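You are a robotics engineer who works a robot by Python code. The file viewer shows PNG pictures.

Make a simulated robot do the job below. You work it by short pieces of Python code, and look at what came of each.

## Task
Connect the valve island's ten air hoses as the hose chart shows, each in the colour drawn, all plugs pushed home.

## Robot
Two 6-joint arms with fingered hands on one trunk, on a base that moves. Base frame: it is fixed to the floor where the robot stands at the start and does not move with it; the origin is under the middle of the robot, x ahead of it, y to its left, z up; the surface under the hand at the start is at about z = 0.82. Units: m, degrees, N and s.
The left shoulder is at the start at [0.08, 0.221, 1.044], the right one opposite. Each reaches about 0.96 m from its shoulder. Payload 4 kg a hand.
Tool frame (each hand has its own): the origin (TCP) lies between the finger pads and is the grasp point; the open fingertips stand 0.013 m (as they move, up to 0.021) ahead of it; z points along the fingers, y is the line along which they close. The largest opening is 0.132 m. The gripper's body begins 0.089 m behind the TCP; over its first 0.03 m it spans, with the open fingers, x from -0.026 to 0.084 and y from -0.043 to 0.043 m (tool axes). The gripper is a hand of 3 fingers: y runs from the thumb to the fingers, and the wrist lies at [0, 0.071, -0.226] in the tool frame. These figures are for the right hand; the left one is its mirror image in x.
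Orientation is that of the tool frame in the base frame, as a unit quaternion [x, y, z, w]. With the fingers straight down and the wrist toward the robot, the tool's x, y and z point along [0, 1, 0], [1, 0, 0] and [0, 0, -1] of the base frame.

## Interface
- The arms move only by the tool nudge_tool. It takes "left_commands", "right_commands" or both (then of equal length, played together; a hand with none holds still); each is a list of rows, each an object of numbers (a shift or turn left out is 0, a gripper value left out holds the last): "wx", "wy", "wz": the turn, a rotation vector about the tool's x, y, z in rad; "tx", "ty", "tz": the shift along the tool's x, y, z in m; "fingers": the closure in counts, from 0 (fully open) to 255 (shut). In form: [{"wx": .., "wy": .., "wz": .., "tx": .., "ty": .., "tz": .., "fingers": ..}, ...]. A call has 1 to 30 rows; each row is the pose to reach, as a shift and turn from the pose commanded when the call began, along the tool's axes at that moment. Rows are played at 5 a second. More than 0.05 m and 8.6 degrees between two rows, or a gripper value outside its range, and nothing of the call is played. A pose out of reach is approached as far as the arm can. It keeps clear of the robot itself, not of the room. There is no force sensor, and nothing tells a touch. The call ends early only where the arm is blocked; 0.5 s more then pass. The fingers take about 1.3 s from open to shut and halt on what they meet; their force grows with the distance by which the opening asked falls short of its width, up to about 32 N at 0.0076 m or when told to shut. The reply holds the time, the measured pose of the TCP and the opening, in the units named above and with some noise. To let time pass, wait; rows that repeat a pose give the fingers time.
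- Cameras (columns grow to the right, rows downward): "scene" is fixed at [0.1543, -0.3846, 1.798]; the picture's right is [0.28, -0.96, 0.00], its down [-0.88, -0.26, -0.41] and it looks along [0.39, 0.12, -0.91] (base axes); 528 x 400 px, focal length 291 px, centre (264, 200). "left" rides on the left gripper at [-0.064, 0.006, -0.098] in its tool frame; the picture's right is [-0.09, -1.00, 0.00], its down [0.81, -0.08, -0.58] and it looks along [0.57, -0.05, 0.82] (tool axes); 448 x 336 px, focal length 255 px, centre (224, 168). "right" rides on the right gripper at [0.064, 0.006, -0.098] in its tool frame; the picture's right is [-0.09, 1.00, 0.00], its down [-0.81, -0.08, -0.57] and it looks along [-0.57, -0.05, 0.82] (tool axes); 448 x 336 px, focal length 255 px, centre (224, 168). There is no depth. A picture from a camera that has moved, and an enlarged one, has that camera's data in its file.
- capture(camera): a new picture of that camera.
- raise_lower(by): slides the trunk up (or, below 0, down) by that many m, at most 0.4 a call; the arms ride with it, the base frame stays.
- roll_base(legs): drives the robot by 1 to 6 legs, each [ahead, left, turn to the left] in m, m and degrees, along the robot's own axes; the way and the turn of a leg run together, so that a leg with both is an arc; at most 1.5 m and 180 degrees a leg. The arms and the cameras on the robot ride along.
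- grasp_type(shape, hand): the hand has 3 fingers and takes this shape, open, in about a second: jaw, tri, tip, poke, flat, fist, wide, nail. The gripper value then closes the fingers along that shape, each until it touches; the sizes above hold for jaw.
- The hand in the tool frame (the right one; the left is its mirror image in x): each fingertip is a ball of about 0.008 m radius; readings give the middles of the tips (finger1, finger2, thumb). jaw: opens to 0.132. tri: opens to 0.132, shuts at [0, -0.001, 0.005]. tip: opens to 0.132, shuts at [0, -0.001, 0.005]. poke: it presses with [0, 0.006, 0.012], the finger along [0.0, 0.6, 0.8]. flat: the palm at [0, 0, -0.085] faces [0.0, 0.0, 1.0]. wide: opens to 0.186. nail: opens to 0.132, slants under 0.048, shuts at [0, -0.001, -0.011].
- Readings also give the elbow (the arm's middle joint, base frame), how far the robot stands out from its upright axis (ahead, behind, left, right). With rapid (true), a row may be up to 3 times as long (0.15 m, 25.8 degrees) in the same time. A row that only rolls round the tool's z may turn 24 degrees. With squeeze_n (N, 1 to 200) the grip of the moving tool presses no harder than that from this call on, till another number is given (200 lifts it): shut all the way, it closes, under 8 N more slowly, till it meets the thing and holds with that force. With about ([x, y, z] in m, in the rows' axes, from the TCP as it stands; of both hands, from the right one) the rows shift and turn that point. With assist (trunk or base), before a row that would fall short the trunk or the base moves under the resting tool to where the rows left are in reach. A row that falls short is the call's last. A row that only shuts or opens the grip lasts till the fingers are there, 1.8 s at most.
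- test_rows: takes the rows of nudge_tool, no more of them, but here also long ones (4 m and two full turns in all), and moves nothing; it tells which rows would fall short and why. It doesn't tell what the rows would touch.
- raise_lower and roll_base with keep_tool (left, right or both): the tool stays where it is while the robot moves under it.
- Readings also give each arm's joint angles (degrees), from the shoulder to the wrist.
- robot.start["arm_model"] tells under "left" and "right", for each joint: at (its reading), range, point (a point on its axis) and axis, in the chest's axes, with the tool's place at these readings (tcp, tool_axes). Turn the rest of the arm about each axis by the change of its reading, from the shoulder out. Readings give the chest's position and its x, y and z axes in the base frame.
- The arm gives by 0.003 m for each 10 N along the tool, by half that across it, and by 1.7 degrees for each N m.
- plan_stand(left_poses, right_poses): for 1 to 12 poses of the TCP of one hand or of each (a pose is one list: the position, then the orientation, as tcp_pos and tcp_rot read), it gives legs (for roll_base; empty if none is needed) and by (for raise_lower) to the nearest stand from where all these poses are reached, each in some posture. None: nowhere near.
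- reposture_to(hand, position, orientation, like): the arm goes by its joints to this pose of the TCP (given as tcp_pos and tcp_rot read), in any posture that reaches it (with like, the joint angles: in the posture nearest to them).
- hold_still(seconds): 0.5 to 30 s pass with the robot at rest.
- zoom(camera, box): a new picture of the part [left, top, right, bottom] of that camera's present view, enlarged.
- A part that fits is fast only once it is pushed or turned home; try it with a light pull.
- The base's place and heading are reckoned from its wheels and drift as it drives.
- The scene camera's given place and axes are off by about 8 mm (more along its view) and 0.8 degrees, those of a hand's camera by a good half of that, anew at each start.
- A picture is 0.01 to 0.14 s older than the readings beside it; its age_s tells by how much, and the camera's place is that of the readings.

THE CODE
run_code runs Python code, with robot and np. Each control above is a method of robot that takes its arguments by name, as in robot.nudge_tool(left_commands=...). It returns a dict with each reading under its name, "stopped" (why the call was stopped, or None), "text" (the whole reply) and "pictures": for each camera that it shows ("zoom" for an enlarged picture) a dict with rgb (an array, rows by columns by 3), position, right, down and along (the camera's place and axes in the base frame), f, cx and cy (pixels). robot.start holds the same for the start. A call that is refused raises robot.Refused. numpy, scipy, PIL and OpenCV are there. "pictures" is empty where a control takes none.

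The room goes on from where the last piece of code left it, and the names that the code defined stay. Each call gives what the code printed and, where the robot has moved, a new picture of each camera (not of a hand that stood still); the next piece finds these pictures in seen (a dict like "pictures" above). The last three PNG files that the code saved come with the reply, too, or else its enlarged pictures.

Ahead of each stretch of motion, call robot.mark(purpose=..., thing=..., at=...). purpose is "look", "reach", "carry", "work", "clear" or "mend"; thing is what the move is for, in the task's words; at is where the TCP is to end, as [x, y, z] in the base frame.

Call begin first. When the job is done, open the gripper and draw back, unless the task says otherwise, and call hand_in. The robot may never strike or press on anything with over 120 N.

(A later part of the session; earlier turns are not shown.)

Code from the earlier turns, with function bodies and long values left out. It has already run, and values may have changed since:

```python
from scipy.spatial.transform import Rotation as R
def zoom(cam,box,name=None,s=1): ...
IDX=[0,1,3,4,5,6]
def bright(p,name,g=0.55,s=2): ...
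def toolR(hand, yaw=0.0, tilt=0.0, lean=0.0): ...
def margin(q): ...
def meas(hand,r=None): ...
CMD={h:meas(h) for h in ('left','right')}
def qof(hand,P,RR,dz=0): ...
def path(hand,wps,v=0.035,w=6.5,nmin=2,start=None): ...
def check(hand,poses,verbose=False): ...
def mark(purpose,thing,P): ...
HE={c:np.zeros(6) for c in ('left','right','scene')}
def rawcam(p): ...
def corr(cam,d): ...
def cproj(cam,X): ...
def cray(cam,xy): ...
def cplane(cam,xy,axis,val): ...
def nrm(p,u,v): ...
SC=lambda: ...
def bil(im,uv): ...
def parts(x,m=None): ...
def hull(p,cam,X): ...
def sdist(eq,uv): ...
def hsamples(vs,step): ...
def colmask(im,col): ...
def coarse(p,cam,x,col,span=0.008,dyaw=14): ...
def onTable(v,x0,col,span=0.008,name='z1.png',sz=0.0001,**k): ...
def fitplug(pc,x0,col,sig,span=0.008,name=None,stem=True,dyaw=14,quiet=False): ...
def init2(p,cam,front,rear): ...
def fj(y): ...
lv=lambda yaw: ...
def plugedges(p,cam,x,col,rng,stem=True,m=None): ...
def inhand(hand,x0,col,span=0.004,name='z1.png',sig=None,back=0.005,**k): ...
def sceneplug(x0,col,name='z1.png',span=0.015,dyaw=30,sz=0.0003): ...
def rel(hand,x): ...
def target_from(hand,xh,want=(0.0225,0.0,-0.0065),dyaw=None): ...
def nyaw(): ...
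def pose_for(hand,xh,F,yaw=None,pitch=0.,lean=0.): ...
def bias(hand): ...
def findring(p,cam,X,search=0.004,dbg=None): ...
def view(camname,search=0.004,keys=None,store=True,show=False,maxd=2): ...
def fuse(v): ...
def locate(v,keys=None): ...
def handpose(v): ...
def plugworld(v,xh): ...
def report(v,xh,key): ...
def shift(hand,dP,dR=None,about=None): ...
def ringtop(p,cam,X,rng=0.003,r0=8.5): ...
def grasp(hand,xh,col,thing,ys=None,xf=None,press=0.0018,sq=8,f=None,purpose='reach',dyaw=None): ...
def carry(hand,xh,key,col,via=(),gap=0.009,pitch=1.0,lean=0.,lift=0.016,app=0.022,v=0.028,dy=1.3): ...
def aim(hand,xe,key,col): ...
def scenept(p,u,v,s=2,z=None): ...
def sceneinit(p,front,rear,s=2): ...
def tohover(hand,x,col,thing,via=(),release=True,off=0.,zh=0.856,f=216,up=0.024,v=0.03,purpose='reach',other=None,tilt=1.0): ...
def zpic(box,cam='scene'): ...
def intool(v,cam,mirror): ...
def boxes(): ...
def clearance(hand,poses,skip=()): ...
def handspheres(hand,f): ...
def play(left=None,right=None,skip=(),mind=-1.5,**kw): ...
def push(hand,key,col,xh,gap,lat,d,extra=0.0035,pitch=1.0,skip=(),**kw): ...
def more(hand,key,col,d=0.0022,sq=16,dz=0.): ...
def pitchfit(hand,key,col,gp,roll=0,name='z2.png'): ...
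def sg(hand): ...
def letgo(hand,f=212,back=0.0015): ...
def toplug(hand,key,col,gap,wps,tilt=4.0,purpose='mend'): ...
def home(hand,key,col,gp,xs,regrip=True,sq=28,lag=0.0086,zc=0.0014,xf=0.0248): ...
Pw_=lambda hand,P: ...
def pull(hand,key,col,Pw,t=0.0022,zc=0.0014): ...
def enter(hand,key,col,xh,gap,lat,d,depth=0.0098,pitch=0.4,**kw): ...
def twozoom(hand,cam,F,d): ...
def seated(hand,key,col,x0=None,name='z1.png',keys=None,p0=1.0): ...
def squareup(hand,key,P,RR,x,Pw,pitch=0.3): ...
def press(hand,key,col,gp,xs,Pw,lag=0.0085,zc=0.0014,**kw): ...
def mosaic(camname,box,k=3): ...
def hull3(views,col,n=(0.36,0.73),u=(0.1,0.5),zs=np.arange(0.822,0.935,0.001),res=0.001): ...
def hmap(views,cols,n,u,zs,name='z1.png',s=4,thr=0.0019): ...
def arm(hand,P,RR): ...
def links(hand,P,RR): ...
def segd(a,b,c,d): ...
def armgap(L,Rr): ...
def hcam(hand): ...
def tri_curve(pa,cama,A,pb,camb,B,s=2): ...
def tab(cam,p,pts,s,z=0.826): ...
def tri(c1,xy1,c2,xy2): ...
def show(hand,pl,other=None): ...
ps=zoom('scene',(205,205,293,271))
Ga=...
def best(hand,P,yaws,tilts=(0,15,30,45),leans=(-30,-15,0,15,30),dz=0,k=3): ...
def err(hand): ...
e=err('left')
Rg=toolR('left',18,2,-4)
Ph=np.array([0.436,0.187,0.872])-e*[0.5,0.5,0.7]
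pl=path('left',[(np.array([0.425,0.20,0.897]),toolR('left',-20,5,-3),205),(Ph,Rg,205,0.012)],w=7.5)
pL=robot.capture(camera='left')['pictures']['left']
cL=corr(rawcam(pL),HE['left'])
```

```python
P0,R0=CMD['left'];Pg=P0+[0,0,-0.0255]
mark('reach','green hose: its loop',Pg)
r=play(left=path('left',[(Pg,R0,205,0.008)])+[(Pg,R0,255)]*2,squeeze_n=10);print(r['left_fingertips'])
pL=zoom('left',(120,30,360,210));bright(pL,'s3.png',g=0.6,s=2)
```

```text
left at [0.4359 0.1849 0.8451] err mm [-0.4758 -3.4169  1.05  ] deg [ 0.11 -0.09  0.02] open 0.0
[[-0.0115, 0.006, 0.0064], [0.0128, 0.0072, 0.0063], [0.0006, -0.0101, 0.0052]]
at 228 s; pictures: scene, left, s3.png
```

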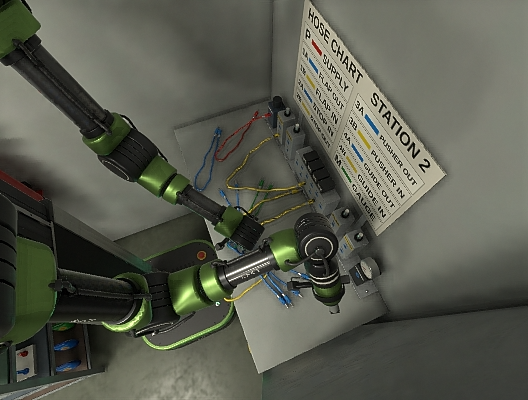

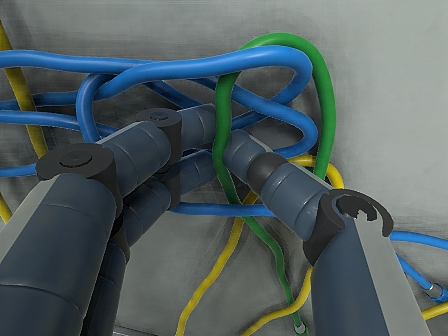

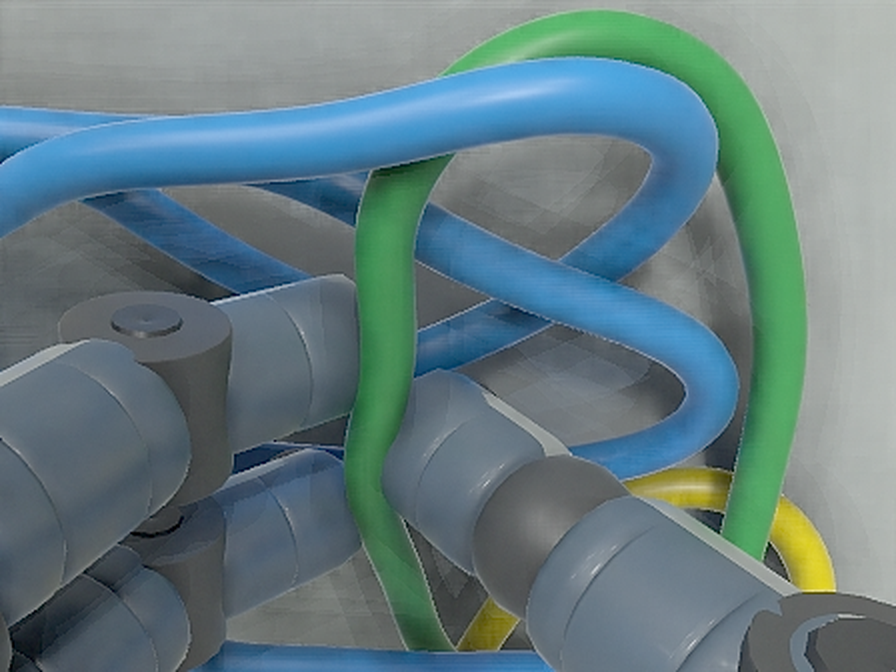

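```python
def fwdR(hand,yaw,pitch,head=0.):
    """hand turned by yaw, then swung so that the fingers point toward heading 'head' by pitch"""
    return R.from_rotvec(-np.radians(pitch)*lv(head)).as_matrix()@toolR(hand,yaw)
def best2(hand,P,yaws,pitches=(0,15,30,45,55,65),heads=(-60,-45,-30,-15,0,15,30),k=3,other=None):
    b=[]
    for y in yaws:
        for t in pitches:
            for h in heads:
                RR=fwdR(hand,y,t,h);q=qof(hand,np.array(P),RR)
                if q is not None: b.append((round(margin(q)),y,t,h,q[IDX].round().tolist()))
    b.sort(key=lambda x:-(min(x[0],12)*10-abs(x[2])*0.5-abs(x[3])*0.1-abs(x[1]-18)*0.15))
    print(P,*[(x,round(armgap((np.array(P),fwdR(hand,*x[1:4])),CMD['right']),2)) for x in b[:k]],sep='\n   ')
for P in [(0.44,0.2,0.95),(0.45,0.22,1.05),(0.46,0.23,1.15),(0.47,0.24,1.25),(0.42,0.38,1.22),(0.39,0.3,1.12),(0.39,0.2,1.0),(0.39,0.08,0.86)]: best2('left',P,(18,0,-20,-40,-60),k=2)
```

```text
(0.44, 0.2, 0.95)
   ((15, -40, 0, 0, [-54.0, 3.0, 88.0, -39.0, -100.0, -80.0]), np.float64(0.15))
   ((15, -40, 0, -15, [-54.0, 3.0, 88.0, -39.0, -100.0, -80.0]), np.float64(0.15))
(0.45, 0.22, 1.05)
   ((16, -60, 0, 0, [-51.0, -2.0, 110.0, -40.0, -99.0, -108.0]), np.float64(0.17))
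   ((16, -60, 0, -15, [-51.0, -2.0, 110.0, -40.0, -99.0, -108.0]), np.float64(0.17))
(0.46, 0.23, 1.15)
   ((13, -60, 15, 0, [-56.0, -3.0, 125.0, -54.0, -102.0, -112.0]), np.float64(0.21))
   ((15, -60, 15, -15, [-55.0, -4.0, 127.0, -50.0, -100.0, -111.0]), np.float64(0.22))
(0.47, 0.24, 1.25)
   ((12, -60, 30, 15, [-63.0, 2.0, 131.0, -74.0, -103.0, -123.0]), np.float64(0.2))
   ((14, -60, 45, 0, [-68.0, -8.0, 133.0, -81.0, -93.0, -104.0]), np.float64(0.2))
(0.42, 0.38, 1.22)
   ((14, -60, 55, 30, [-72.0, -25.0, 133.0, -99.0, -101.0, -109.0]), np.float64(0.24))
   ((12, -60, 65, 0, [-77.0, -41.0, 135.0, -101.0, -96.0, -68.0]), np.float64(0.32))
(0.39, 0.3, 1.12)
   ((12, -60, 15, 0, [-61.0, -20.0, 135.0, -55.0, -101.0, -103.0]), np.float64(0.25))
   ((15, -60, 30, 0, [-73.0, -25.0, 132.0, -69.0, -100.0, -88.0]), np.float64(0.24))
(0.39, 0.2, 1.0)
   ((16, -60, 0, 0, [-61.0, -5.0, 105.0, -40.0, -99.0, -96.0]), np.float64(0.15))
   ((16, -60, 0, -15, [-61.0, -5.0, 105.0, -40.0, -99.0, -96.0]), np.float64(0.15))
(0.39, 0.08, 0.86)
   ((17, 18, 0, 0, [-61.0, 36.0, 23.0, -7.0, -98.0, -9.0]), np.float64(0.11))
   ((17, 18, 0, -15, [-61.0, 36.0, 23.0, -7.0, -98.0, -9.0]), np.float64(0.11))
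at 228 s; pictures: none, as the robot has not moved
```

```python
pl=path('left',[(np.array([0.438,0.195,0.90]),fwdR('left',0,5,-45),255,0.014),(np.array([0.445,0.215,0.98]),fwdR('left',-40,12,-20),255,0.018),(np.array([0.455,0.23,1.07]),fwdR('left',-60,20,-5),255,0.018)],w=7)
print(len(pl),check('left',pl),min(armgap(a,CMD['right']) for a in pl))
mark('carry','green hose: drawn out of the pile by its loop',pl[-1][0])
r=play(left=pl)
pL=robot.capture(camera='left')['pictures']['left'];bright(pL,'s3.png',g=0.7,s=2)
p=zoom('scene',(185,170,365,306));bright(p,'s1.png',g=0.7,s=2.2)
```

```text
17 6.109428590697576 0.15765482104230366
left at [0.4545 0.2284 1.0713] err mm [-0.4979 -1.6355  1.3   ] deg [-0.17  0.08  0.03] open 0.0
at 233 s; pictures: scene, left, s3.png, s1.png
```

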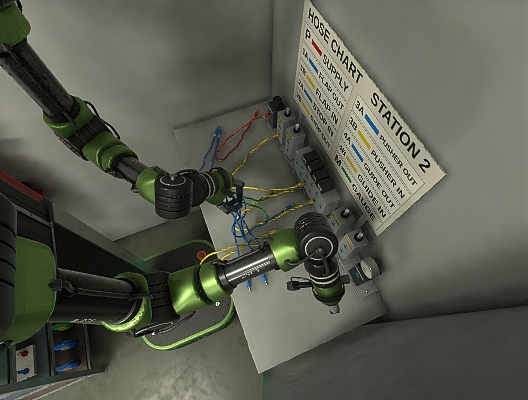

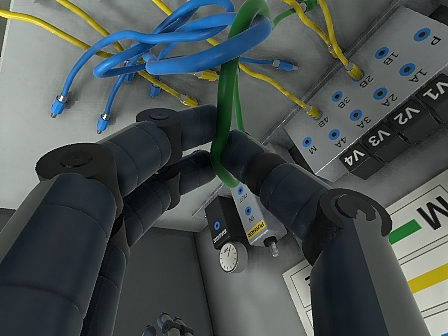

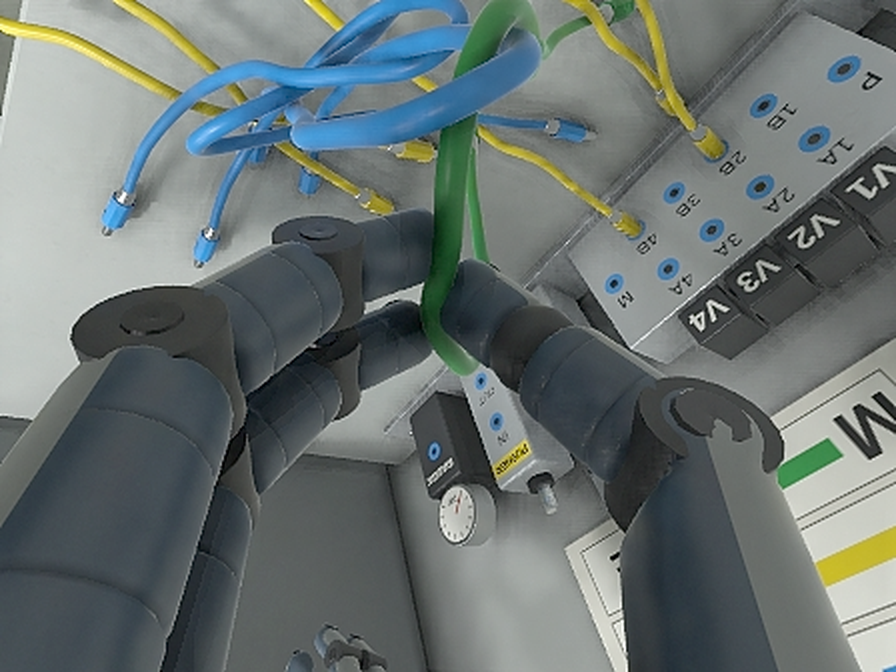

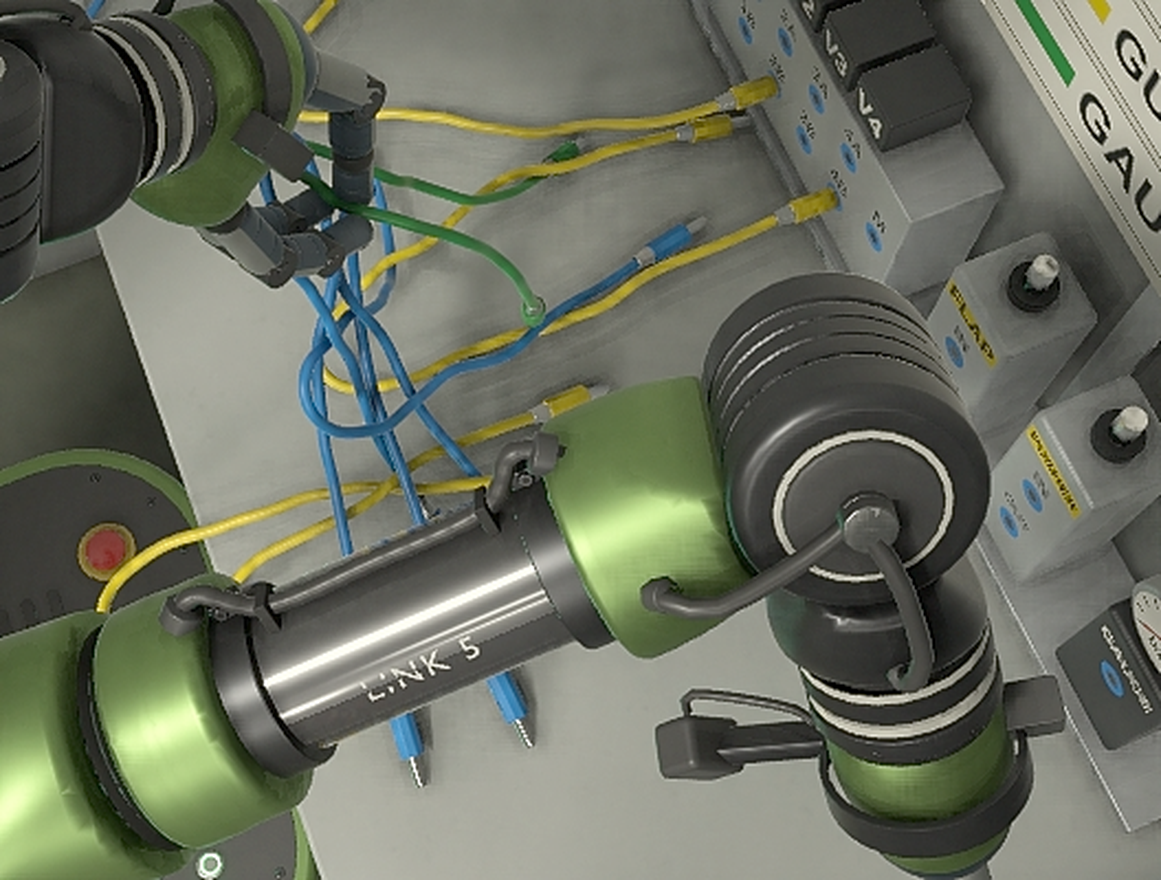

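```python
p1=zoom('scene',(200,175,300,251));bright(p1,'s1.png',g=0.65,s=2.4)
p2=zoom('left',(30,0,330,225));bright(p2,'s2.png',g=0.6,s=2.6)
p3=zoom('scene',(170,110,330,231));bright(p3,'s3.png',g=0.65,s=2.2)
cL=corr(rawcam(pL),HE['left'])
```

```text
at 233 s; pictures: s1.png, s2.png, s3.png
```

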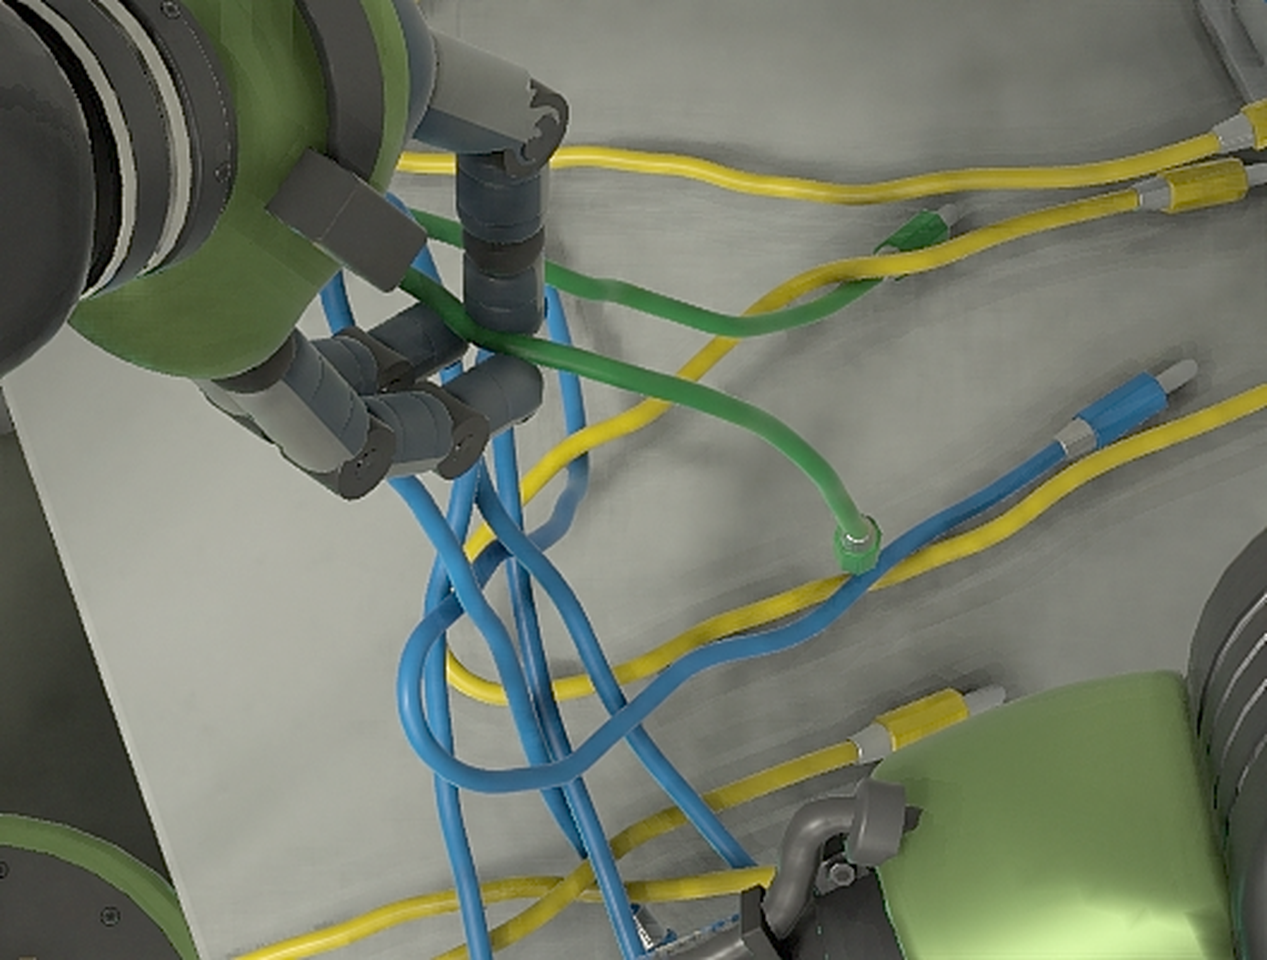

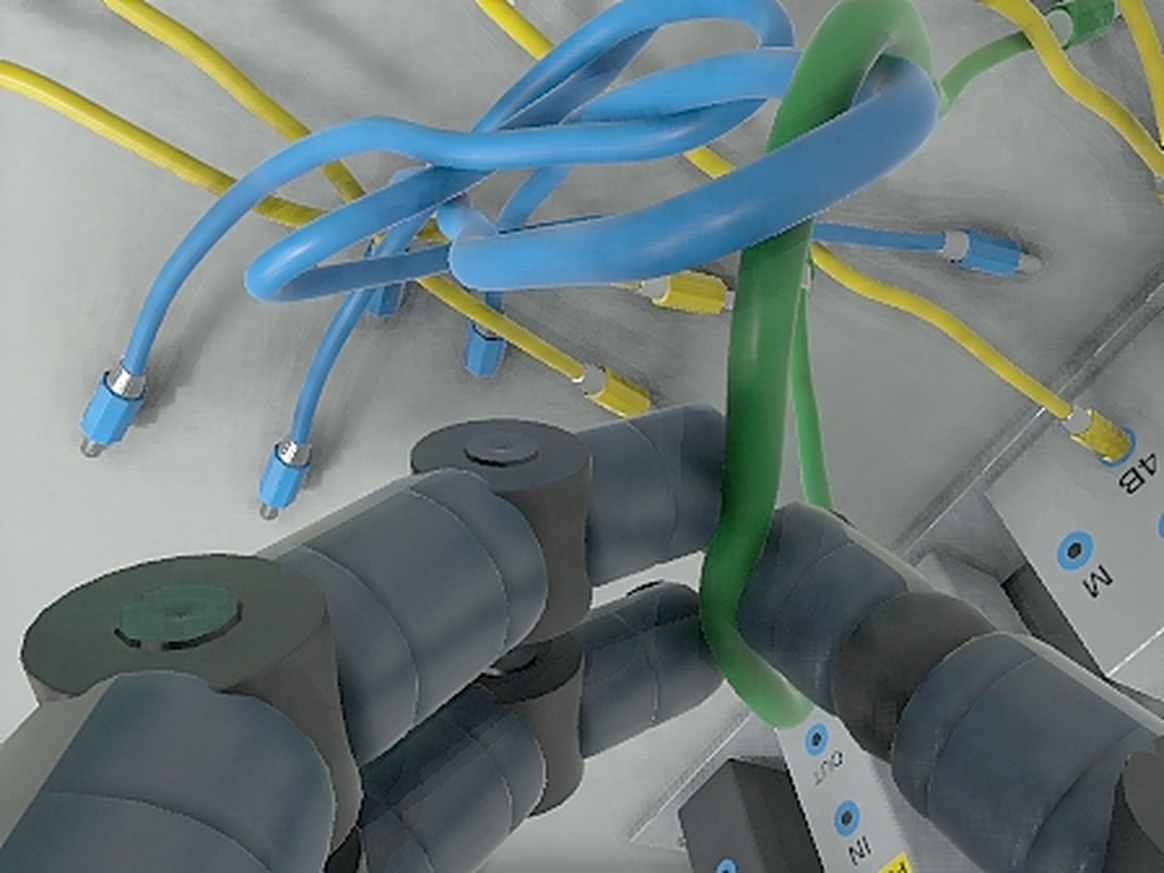

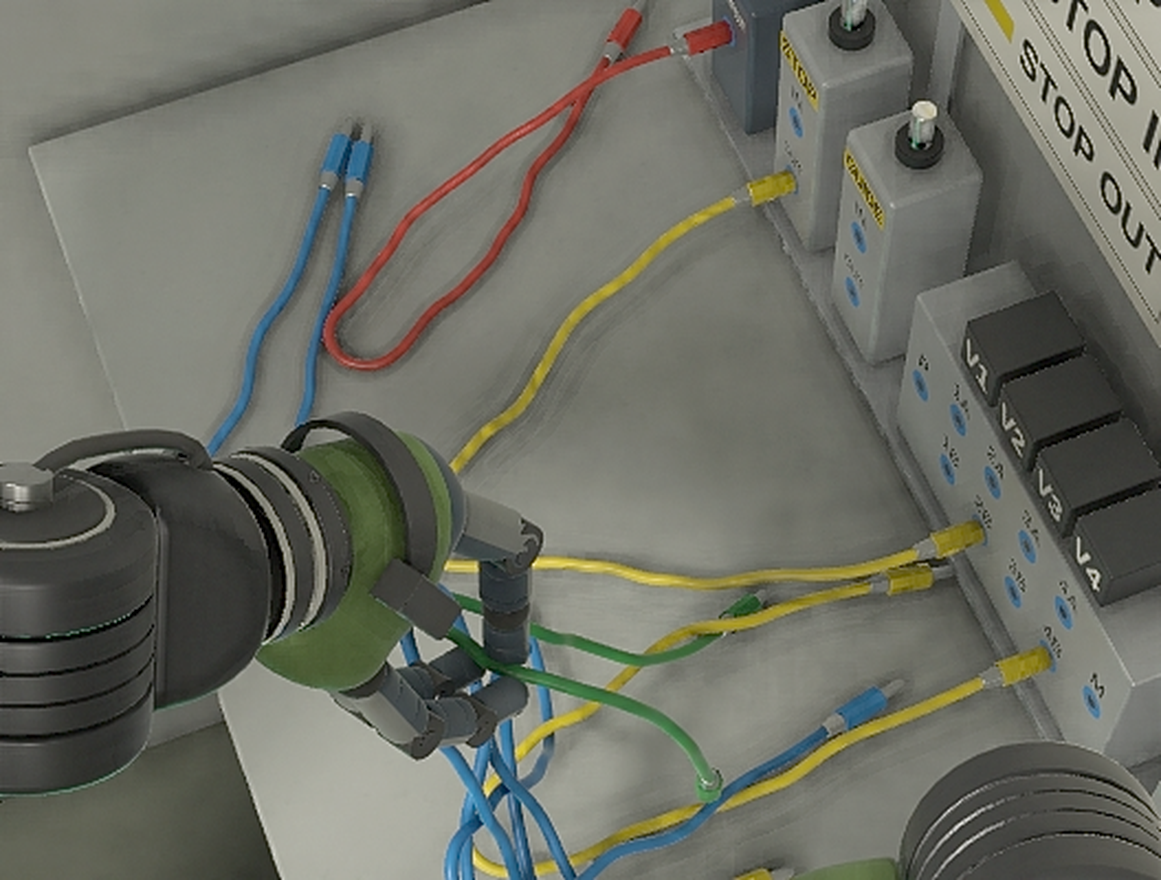

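```python
pl=path('left',[(np.array([0.52,0.225,1.11]),fwdR('left',-60,20,-5),255,0.014),(np.array([0.56,0.22,1.18]),fwdR('left',-60,24,-5),255,0.014)],w=7)
print(len(pl),check('left',pl),min(armgap(a,CMD['right']) for a in pl))
mark('carry','green hose: drawn out of the pile by its loop',pl[-1][0])
r=play(left=pl)
pL=robot.capture(camera='left')['pictures']['left'];bright(pL,'s3.png',g=0.7,s=2)
p=zoom('scene',(185,170,365,306));bright(p,'s1.png',g=0.7,s=2.2)
```

```text
13 24.268314741249313 0.18490384939898746
left at [0.5585 0.2173 1.1814] err mm [-1.5191 -2.7479  1.4   ] deg [ 0.12  0.22 -0.04] open 0.0
at 237 s; pictures: scene, left, s3.png, s1.png
```

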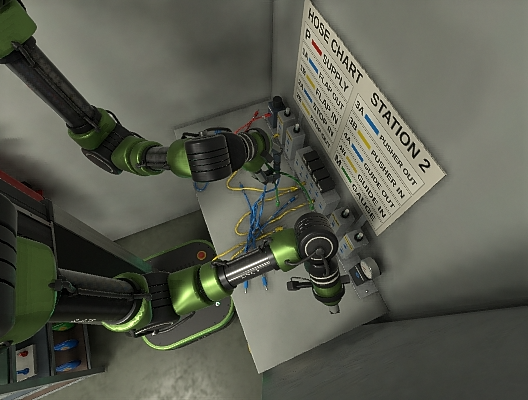

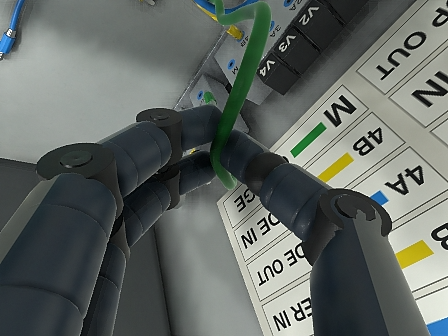

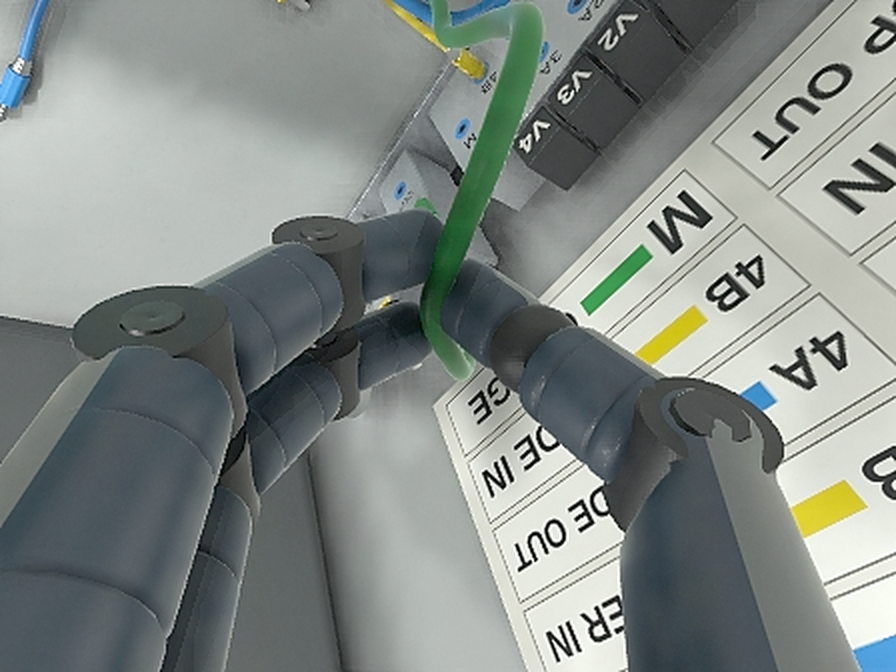

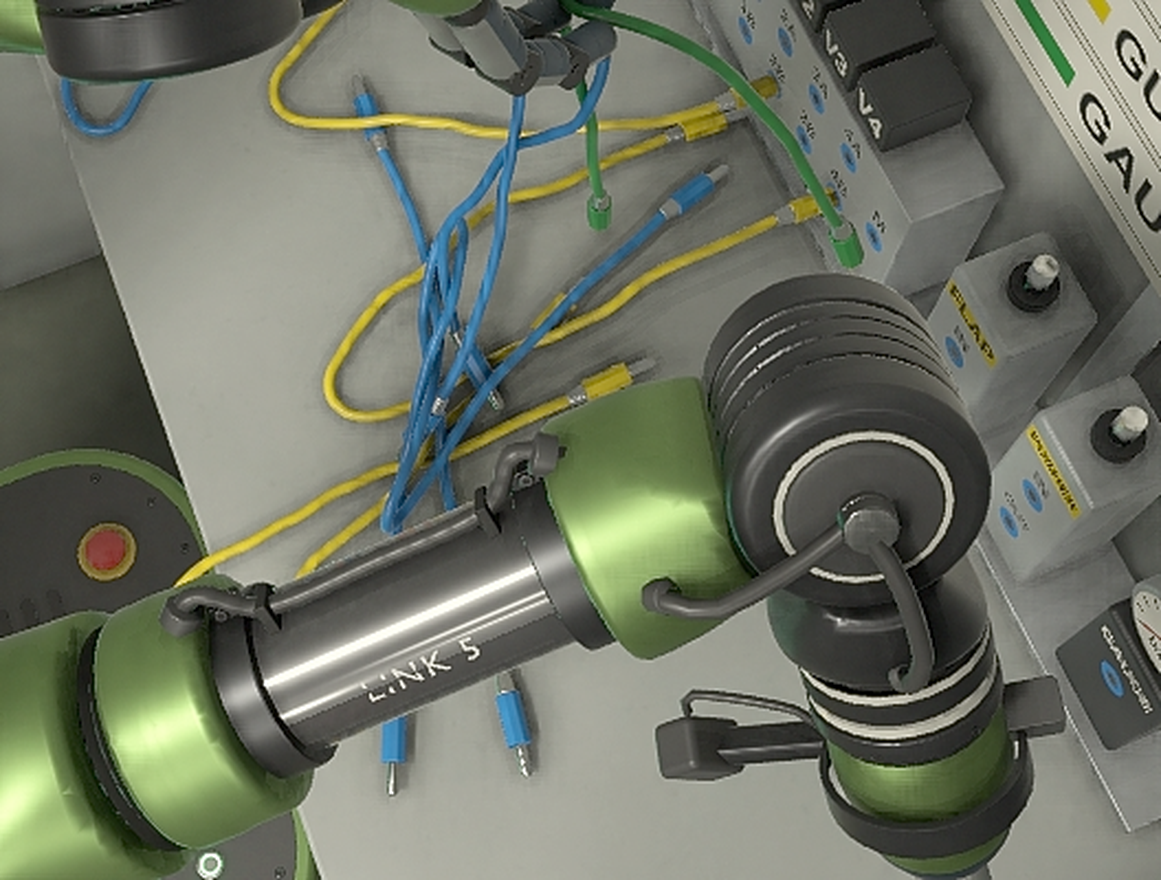

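```python
p1=zoom('scene',(225,170,313,236));bright(p1,'s1.png',g=0.65,s=2.4)
p2=zoom('scene',(215,205,303,271));bright(p2,'s2.png',g=0.65,s=2.4)
p3=zoom('left',(160,0,300,105));bright(p3,'s3.png',g=0.6,s=2)
```

```text
at 240 s; pictures: s1.png, s2.png, s3.png
```

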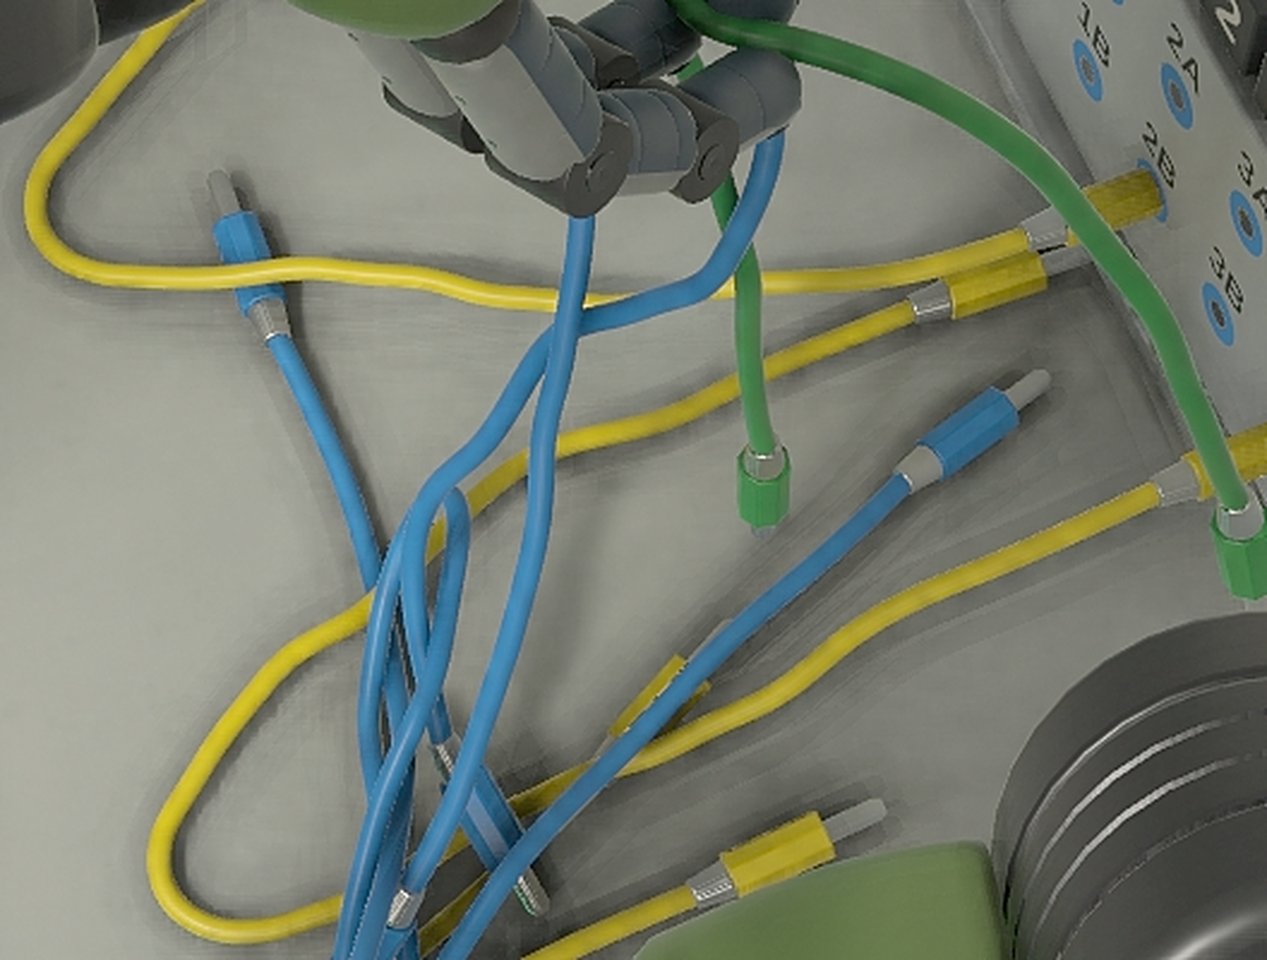

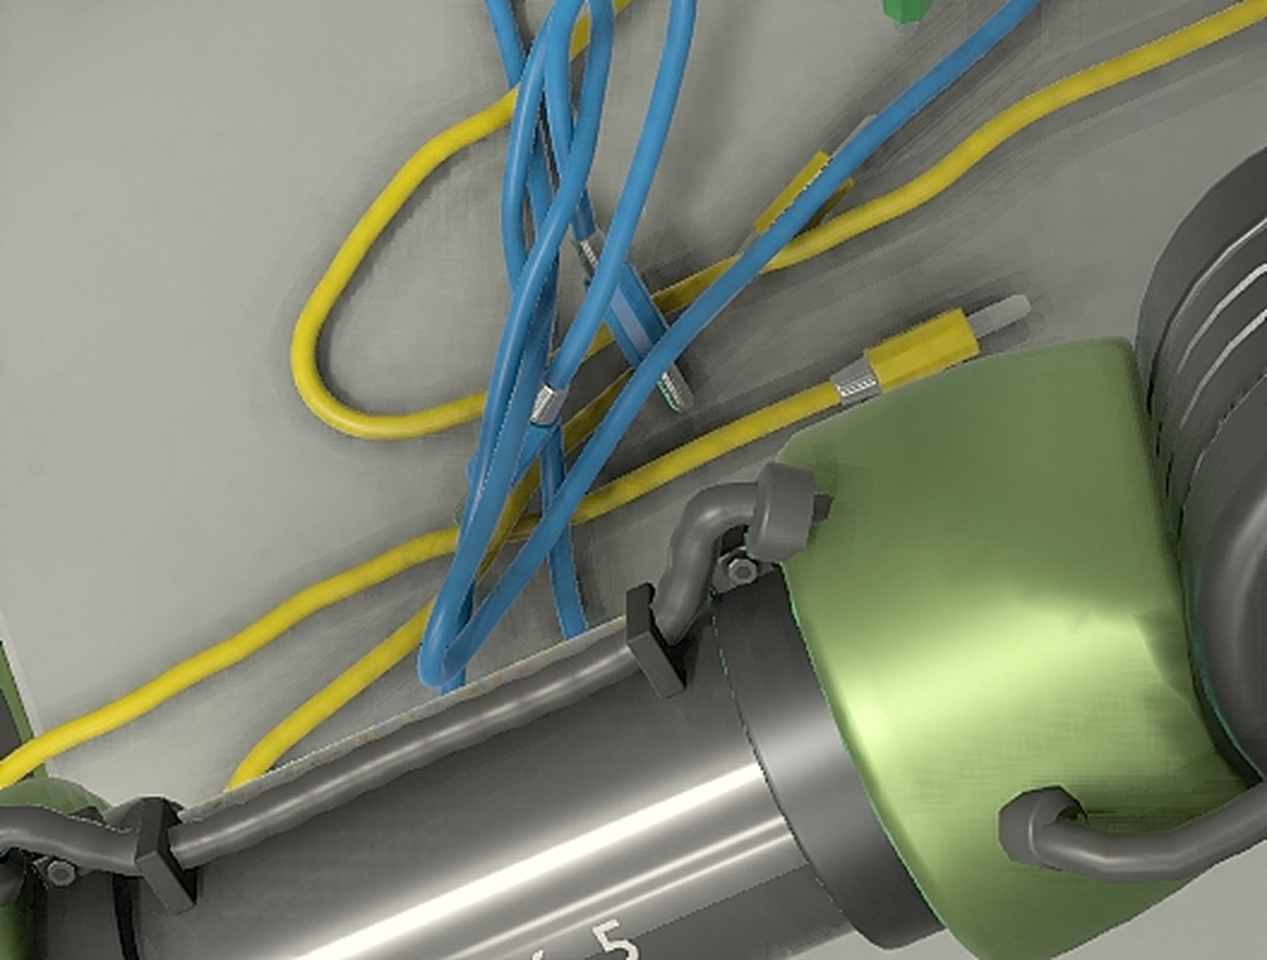

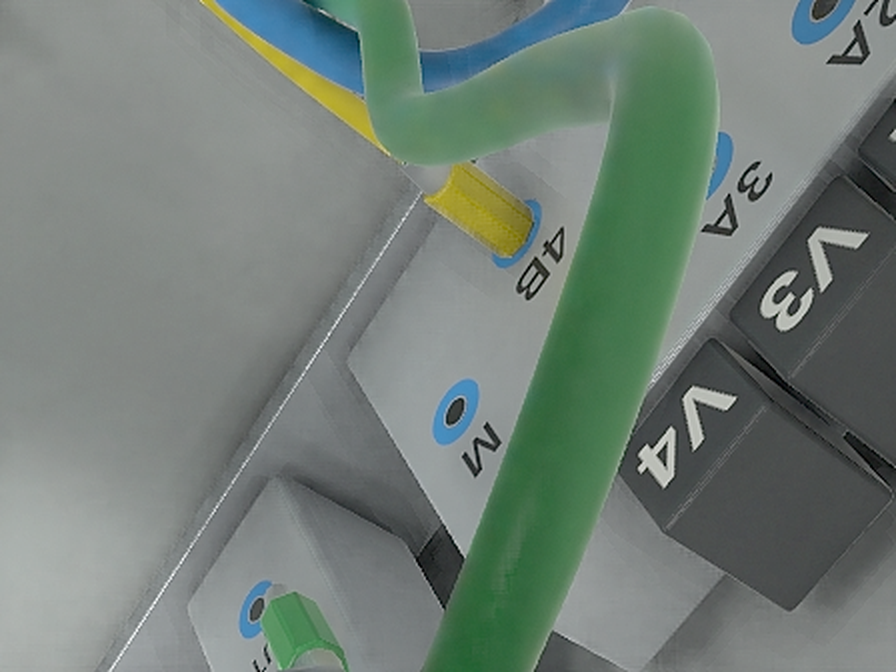

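```python
cL=hcam('left')
print('S1');S1=tri_curve(p3,cL,[(600,5),(530,45),(450,70),(350,62),(270,20)],p1,SC(),[(800,60),(775,140),(745,220),(705,285),(640,310),(560,335),(500,420),(430,495)],s=2)
```

```text
S1
(600, 5) [0.6422 0.2707 0.9886] 0.1
(530, 45) [0.6335 0.2605 0.9927] 0.1
(450, 70) [0.6246 0.251  0.9928] 0.1
(350, 62) [0.6133 0.2428 0.9859] 0.0
(270, 20) [0.6026 0.2399 0.9777] 0.1
at 240 s; pictures: none, as the robot has not moved
```

```python
k=2/2.4
S1=tri_curve(p3,cL,[(600,5),(530,45),(450,70),(350,62),(270,20)],p1,SC(),k*np.array([(800,20),(790,80),(775,140),(745,220),(705,285),(640,310),(560,335),(500,420),(430,495)]),s=2)
for a in [(582,220),(560,380),(540,520),(505,660),(460,800),(402,905)]:
    print(a,[cplane(SC(),nrm(p1,a[0]/2.4,a[1]/2.4),2,z).round(3).tolist() for z in (0.87,0.92,0.97,1.02)])
print('Gb',[cplane(SC(),nrm(p1,765/2.4,462/2.4),2,z).round(3).tolist() for z in (0.87,0.89,0.91)],[cplane(SC(),nrm(p1,725/2.4,200/2.4),2,z).round(3).tolist() for z in (0.97,1.0,1.03)])
for P in [(0.50,0.24,0.98),(0.45,0.19,1.02)]:
  for y in (0,20,40,60):
    print(P,y,[(t,round(margin(qof('right',np.array(P),toolR('right',y,t)))),round(armgap(CMD['left'],(np.array(P),toolR('right',y,t))),2)) for t in (30,45,60,75)])
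```

```text
(600, 5) [0.6044 0.2709 1.0558] 0.1
(530, 45) [0.5993 0.2632 1.0563] 0.0
(450, 70) [0.5936 0.2559 1.0542] 0.1
(350, 62) [0.5864 0.2492 1.0458] 0.0
(270, 20) [0.5804 0.2463 1.0337] 0.1
(582, 220) [[0.589, 0.344, 0.87], [0.578, 0.319, 0.92], [0.567, 0.294, 0.97], [0.556, 0.27, 1.02]]
(560, 380) [[0.566, 0.305, 0.87], [0.556, 0.282, 0.92], [0.547, 0.259, 0.97], [0.537, 0.237, 1.02]]
(540, 520) [[0.547, 0.272, 0.87], [0.538, 0.251, 0.92], [0.53, 0.23, 0.97], [0.521, 0.209, 1.02]]
(505, 660) [[0.525, 0.241, 0.87], [0.517, 0.222, 0.92], [0.51, 0.203, 0.97], [0.503, 0.183, 1.02]]
(460, 800) [[0.501, 0.212, 0.87], [0.495, 0.195, 0.92], [0.489, 0.177, 0.97], [0.483, 0.159, 1.02]]
(402, 905) [[0.479, 0.194, 0.87], [0.474, 0.177, 0.92], [0.469, 0.16, 0.97], [0.464, 0.144, 1.02]]
Gb [[0.603, 0.264, 0.87], [0.599, 0.256, 0.89], [0.594, 0.248, 0.91]] [[0.599, 0.286, 0.97], [0.591, 0.272, 1.0], [0.584, 0.257, 1.03]]
(0.5, 0.24, 0.98) 0 [(30, 9, np.float64(0.12)), (45, 13, np.float64(0.14)), (60, 14, np.float64(0.17)), (75, 13, np.float64(0.21))]
(0.5, 0.24, 0.98) 20 [(30, 25, np.float64(0.13)), (45, 33, np.float64(0.15)), (60, 37, np.float64(0.2)), (75, 37, np.float64(0.21))]
(0.5, 0.24, 0.98) 40 [(30, 41, np.float64(0.14)), (45, 42, np.float64(0.17)), (60, 42, np.float64(0.2)), (75, 42, np.float64(0.21))]
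(0.5, 0.24, 0.98) 60 [(30, 39, np.float64(0.14)), (45, 41, np.float64(0.17)), (60, 41, np.float64(0.19)), (75, -13, np.float64(0.21))]
(0.45, 0.19, 1.02) 0 [(30, 3, np.float64(0.09)), (45, 7, np.float64(0.11)), (60, 8, np.float64(0.15)), (75, 6, np.float64(0.2))]
(0.45, 0.19, 1.02) 20 [(30, 21, np.float64(0.11)), (45, 29, np.float64(0.15)), (60, 32, np.float64(0.2)), (75, 30, np.float64(0.2))]
(0.45, 0.19, 1.02) 40 [(30, 26, np.float64(0.14)), (45, 28, np.float64(0.19)), (60, 29, np.float64(0.2)), (75, 30, np.float64(0.2))]
(0.45, 0.19, 1.02) 60 [(30, 25, np.float64(0.16)), (45, 28, np.float64(0.19)), (60, 30, np.float64(0.2)), (75, 32, np.float64(0.2))]
at 240 s; pictures: none, as the robot has not moved
```

```python
Rg=toolR('right',35,72);Pt=np.array([0.541,0.246,1.012]);Pp=Pt-0.075*Rg[:,2]
pl=path('right',[(np.array([0.50,0.02,1.055]),toolR('right',10,45),200),(Pp-0.02*Rg[:,2]+[0,-0.03,0],toolR('right',32,68),185),(Pp,Rg,185,0.02)],v=0.035,w=7.5)
print(len(pl),check('right',pl),min(armgap(CMD['left'],a) for a in pl),Pp,arm('right',Pp,Rg))
mark('reach','blue hose standing in the pile',Pp)
r=play(right=pl)
pR=robot.capture(camera='right')['pictures']['right'];bright(pR,'s3.png',g=0.7,s=2);cR=corr(rawcam(pR),HE['right'])
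p=zoom('scene',(185,170,365,306));bright(p,'s1.png',g=0.7,s=2.2)
```

```text
14 17.09736807760504 0.1648988428042741 [0.4826 0.2051 1.0352] (array([-46., -32., 105., -86., -50.,  -2.]), array([ 0.05, -0.09,  1.24]), array([0.27, 0.14, 1.1 ]))
right at [0.481  0.2029 1.0347] err mm [-1.5758 -2.165  -0.4763] deg [-0.09 -0.09  0.13] open 0.0333
at 244 s; pictures: scene, right, s3.png, s1.png
```

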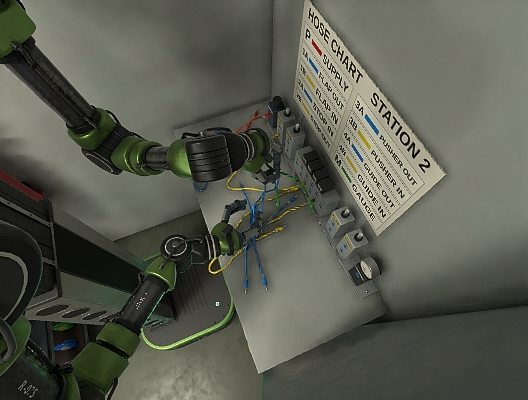

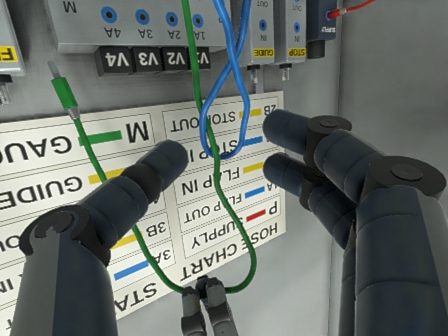

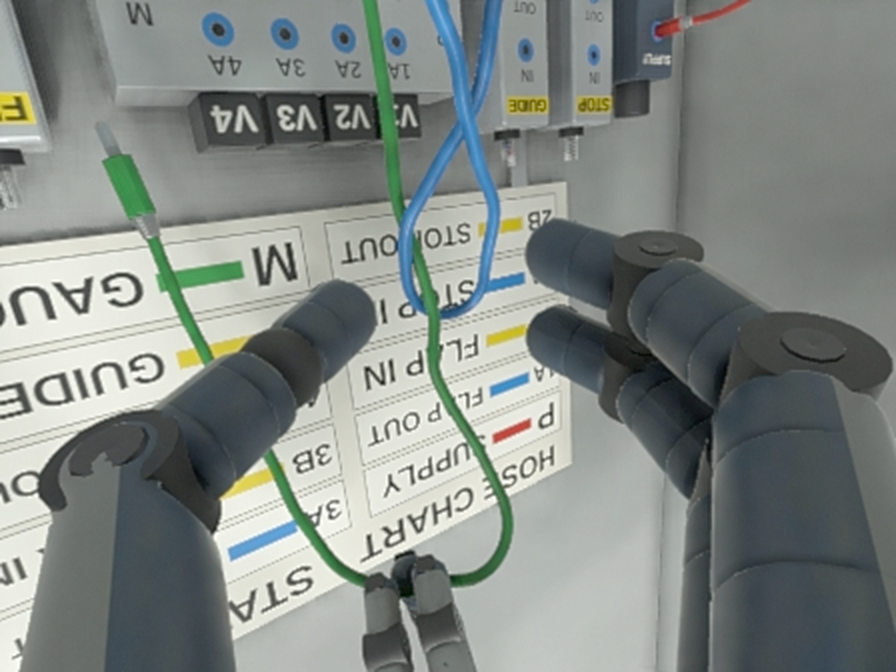

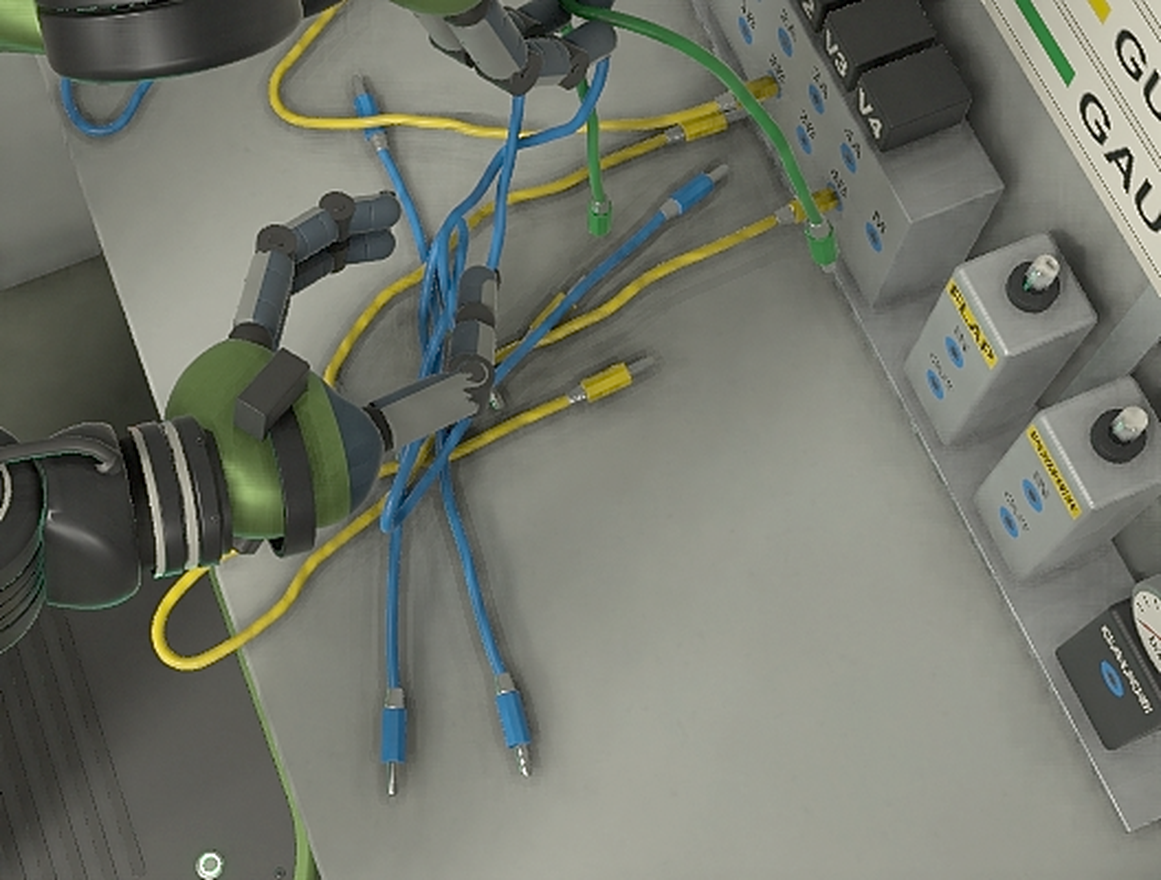

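```python
k=2/2.4
print('S2');S2=tri_curve(pR,cR,[(455,314),(482,290),(492,250),(494,205),(476,160),(465,105),(452,45)],p1,SC(),k*np.array([(660,20),(610,100),(582,220),(560,380),(540,520),(505,660)]),s=2)
print('S1');S1=tri_curve(pR,cR,[(420,300),(407,260),(412,215),(440,172),(480,85),(492,30)],p1,SC(),k*np.array([(800,20),(790,80),(775,140),(745,220),(705,285),(640,310),(560,335),(500,420),(430,495)]),s=2)
P,RR=meas('right');print((S2-P)@RR);print((S1-P)@RR)
```

```text
S2
(455, 314) [0.5431 0.2426 1.0534] 0.0
(482, 290) [0.5591 0.2679 1.0512] 0.0
(492, 250) [0.5651 0.2792 1.0362] 0.0
(494, 205) [0.5635 0.2805 1.0171] 0.0
(476, 160) [0.5512 0.2634 0.9987] 0.1
(465, 105) [0.5455 0.2559 0.9802] 0.0
(452, 45) [0.5397 0.2481 0.963 ] 0.0
S1
(420, 300) [0.5953 0.2574 1.0591] 0.0
(407, 260) [0.569  0.2386 1.0344] 0.0
(412, 215) [0.5748 0.2465 1.0176] 0.2
(440, 172) [0.61   0.2846 1.0016] 0.0
(480, 85) [0.5527 0.2685 0.9724] 0.1
(492, 30) [0.555  0.2775 0.9532] 0.0
[[-0.0405 -0.0033  0.0643]
 [-0.047   0.0081  0.0912]
 [-0.0363  0.014   0.1067]
 [-0.0179  0.016   0.112 ]
 [ 0.0058  0.0091  0.0989]
 [ 0.0261  0.0063  0.096 ]
 [ 0.0453  0.0034  0.0926]]
[[-0.0616 -0.0213  0.1112]
 [-0.0282 -0.0214  0.0881]
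 [-0.0151 -0.0183  0.1021]
 [-0.0156 -0.0074  0.1553]
 [ 0.0295  0.0125  0.1109]
 [ 0.0456  0.0186  0.1236]]
at 244 s; pictures: none, as the robot has not moved
```

```python
pz=zoom('right',(170,70,290,160));bright(pz,'s2.png',g=0.7,s=2)
def hosewidth(p,cam,pt,dirn,col,half=40):
    d=np.array(dirn,float);d/=np.linalg.norm(d);nv=np.array([-d[1],d[0]]);t=np.arange(-half,half,0.1);ws=[];cs=[]
    for a in (-4,-2,0,2,4):
        q=np.array(pt)+a*d+t[:,None]*nv;m=colmask(bil(p['rgb'],q[None])[0],col);mx=np.percentile(m,90);ok=m>0.5*mx
        i=np.argmin(np.abs(t)+1e3*(~ok));lo=i;hi=i
        while lo>0 and ok[lo-1]: lo-=1
        while hi<len(t)-1 and ok[hi+1]: hi+=1
        ws.append(t[hi]-t[lo]);cs.append((t[hi]+t[lo])/2)
    c=np.array(pt)+np.median(cs)*nv;r1=cray(cam,nrm(p,*(c+nv*np.median(ws)/2)))[1];r2=cray(cam,nrm(p,*(c-nv*np.median(ws)/2)))[1]
    return c,np.arccos(r1@r2)
print(pz['f'],pz['cx'],pz['cy'],pz['rgb'].shape)
def topz(u,v): return (np.array([u,v])/2-[224,168])/255*pz['f']+[pz['cx'],pz['cy']]
for pt,d in [((494,205),(0,1)),((489,265),(-0.2,1)),((478,165),(0.4,1)),((407,255),(0,1)),((430,187),(-0.6,1))]:
    c,w=hosewidth(pz,cR,topz(*pt),d,'blue',half=30);o,dd=cray(cR,nrm(pz,*c));print(pt,round(w,4),[(o+dd*D/w).round(3).tolist() for D in (0.006,)])
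```

```text
952.5 201.6 365.9 (336, 448, 3)
(494, 205) 0.024 [[0.582, 0.295, 1.019]]
(489, 265) 0.022 [[0.601, 0.303, 1.05]]
(478, 165) 0.0255 [[0.574, 0.282, 1.0]]
(407, 255) 0.0258 [[0.589, 0.249, 1.036]]
(430, 187) 0.0263 [[0.581, 0.259, 1.007]]
at 244 s; pictures: s2.png
```

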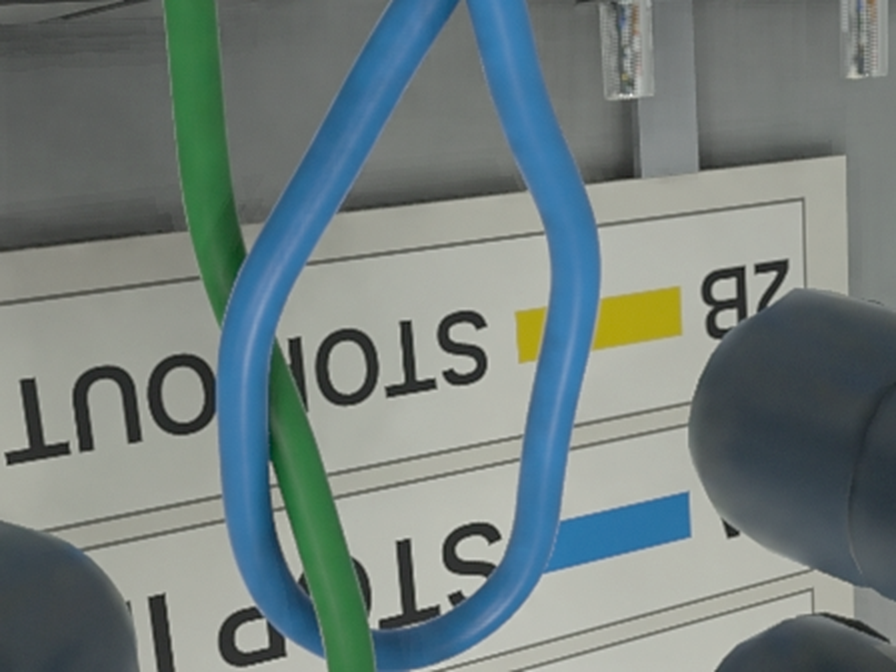

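```python
P0,R0=CMD['right'];Pn=P0+R0@np.array([-0.026,0.015,0.080])
cR0,pR0=cR,pz
mark('reach','blue hose standing in the pile',Pn)
r=play(right=path('right',[(Pn,R0,218,0.018)]))
pR=robot.capture(camera='right')['pictures']['right'];cR=corr(rawcam(pR),HE['right'])
pz=zoom('right',(130,40,330,190));bright(pz,'s2.png',g=0.7,s=2)
p1=zoom('scene',(225,160,313,226));bright(p1,'s1.png',g=0.65,s=2)
```

```text
right at [0.5431 0.2651 1.0352] err mm [ 0.1963 -0.5052  0.0176] deg [-0.09 -0.09  0.13] open 0.0195
at 245 s; pictures: scene, right, s2.png, s1.png
```

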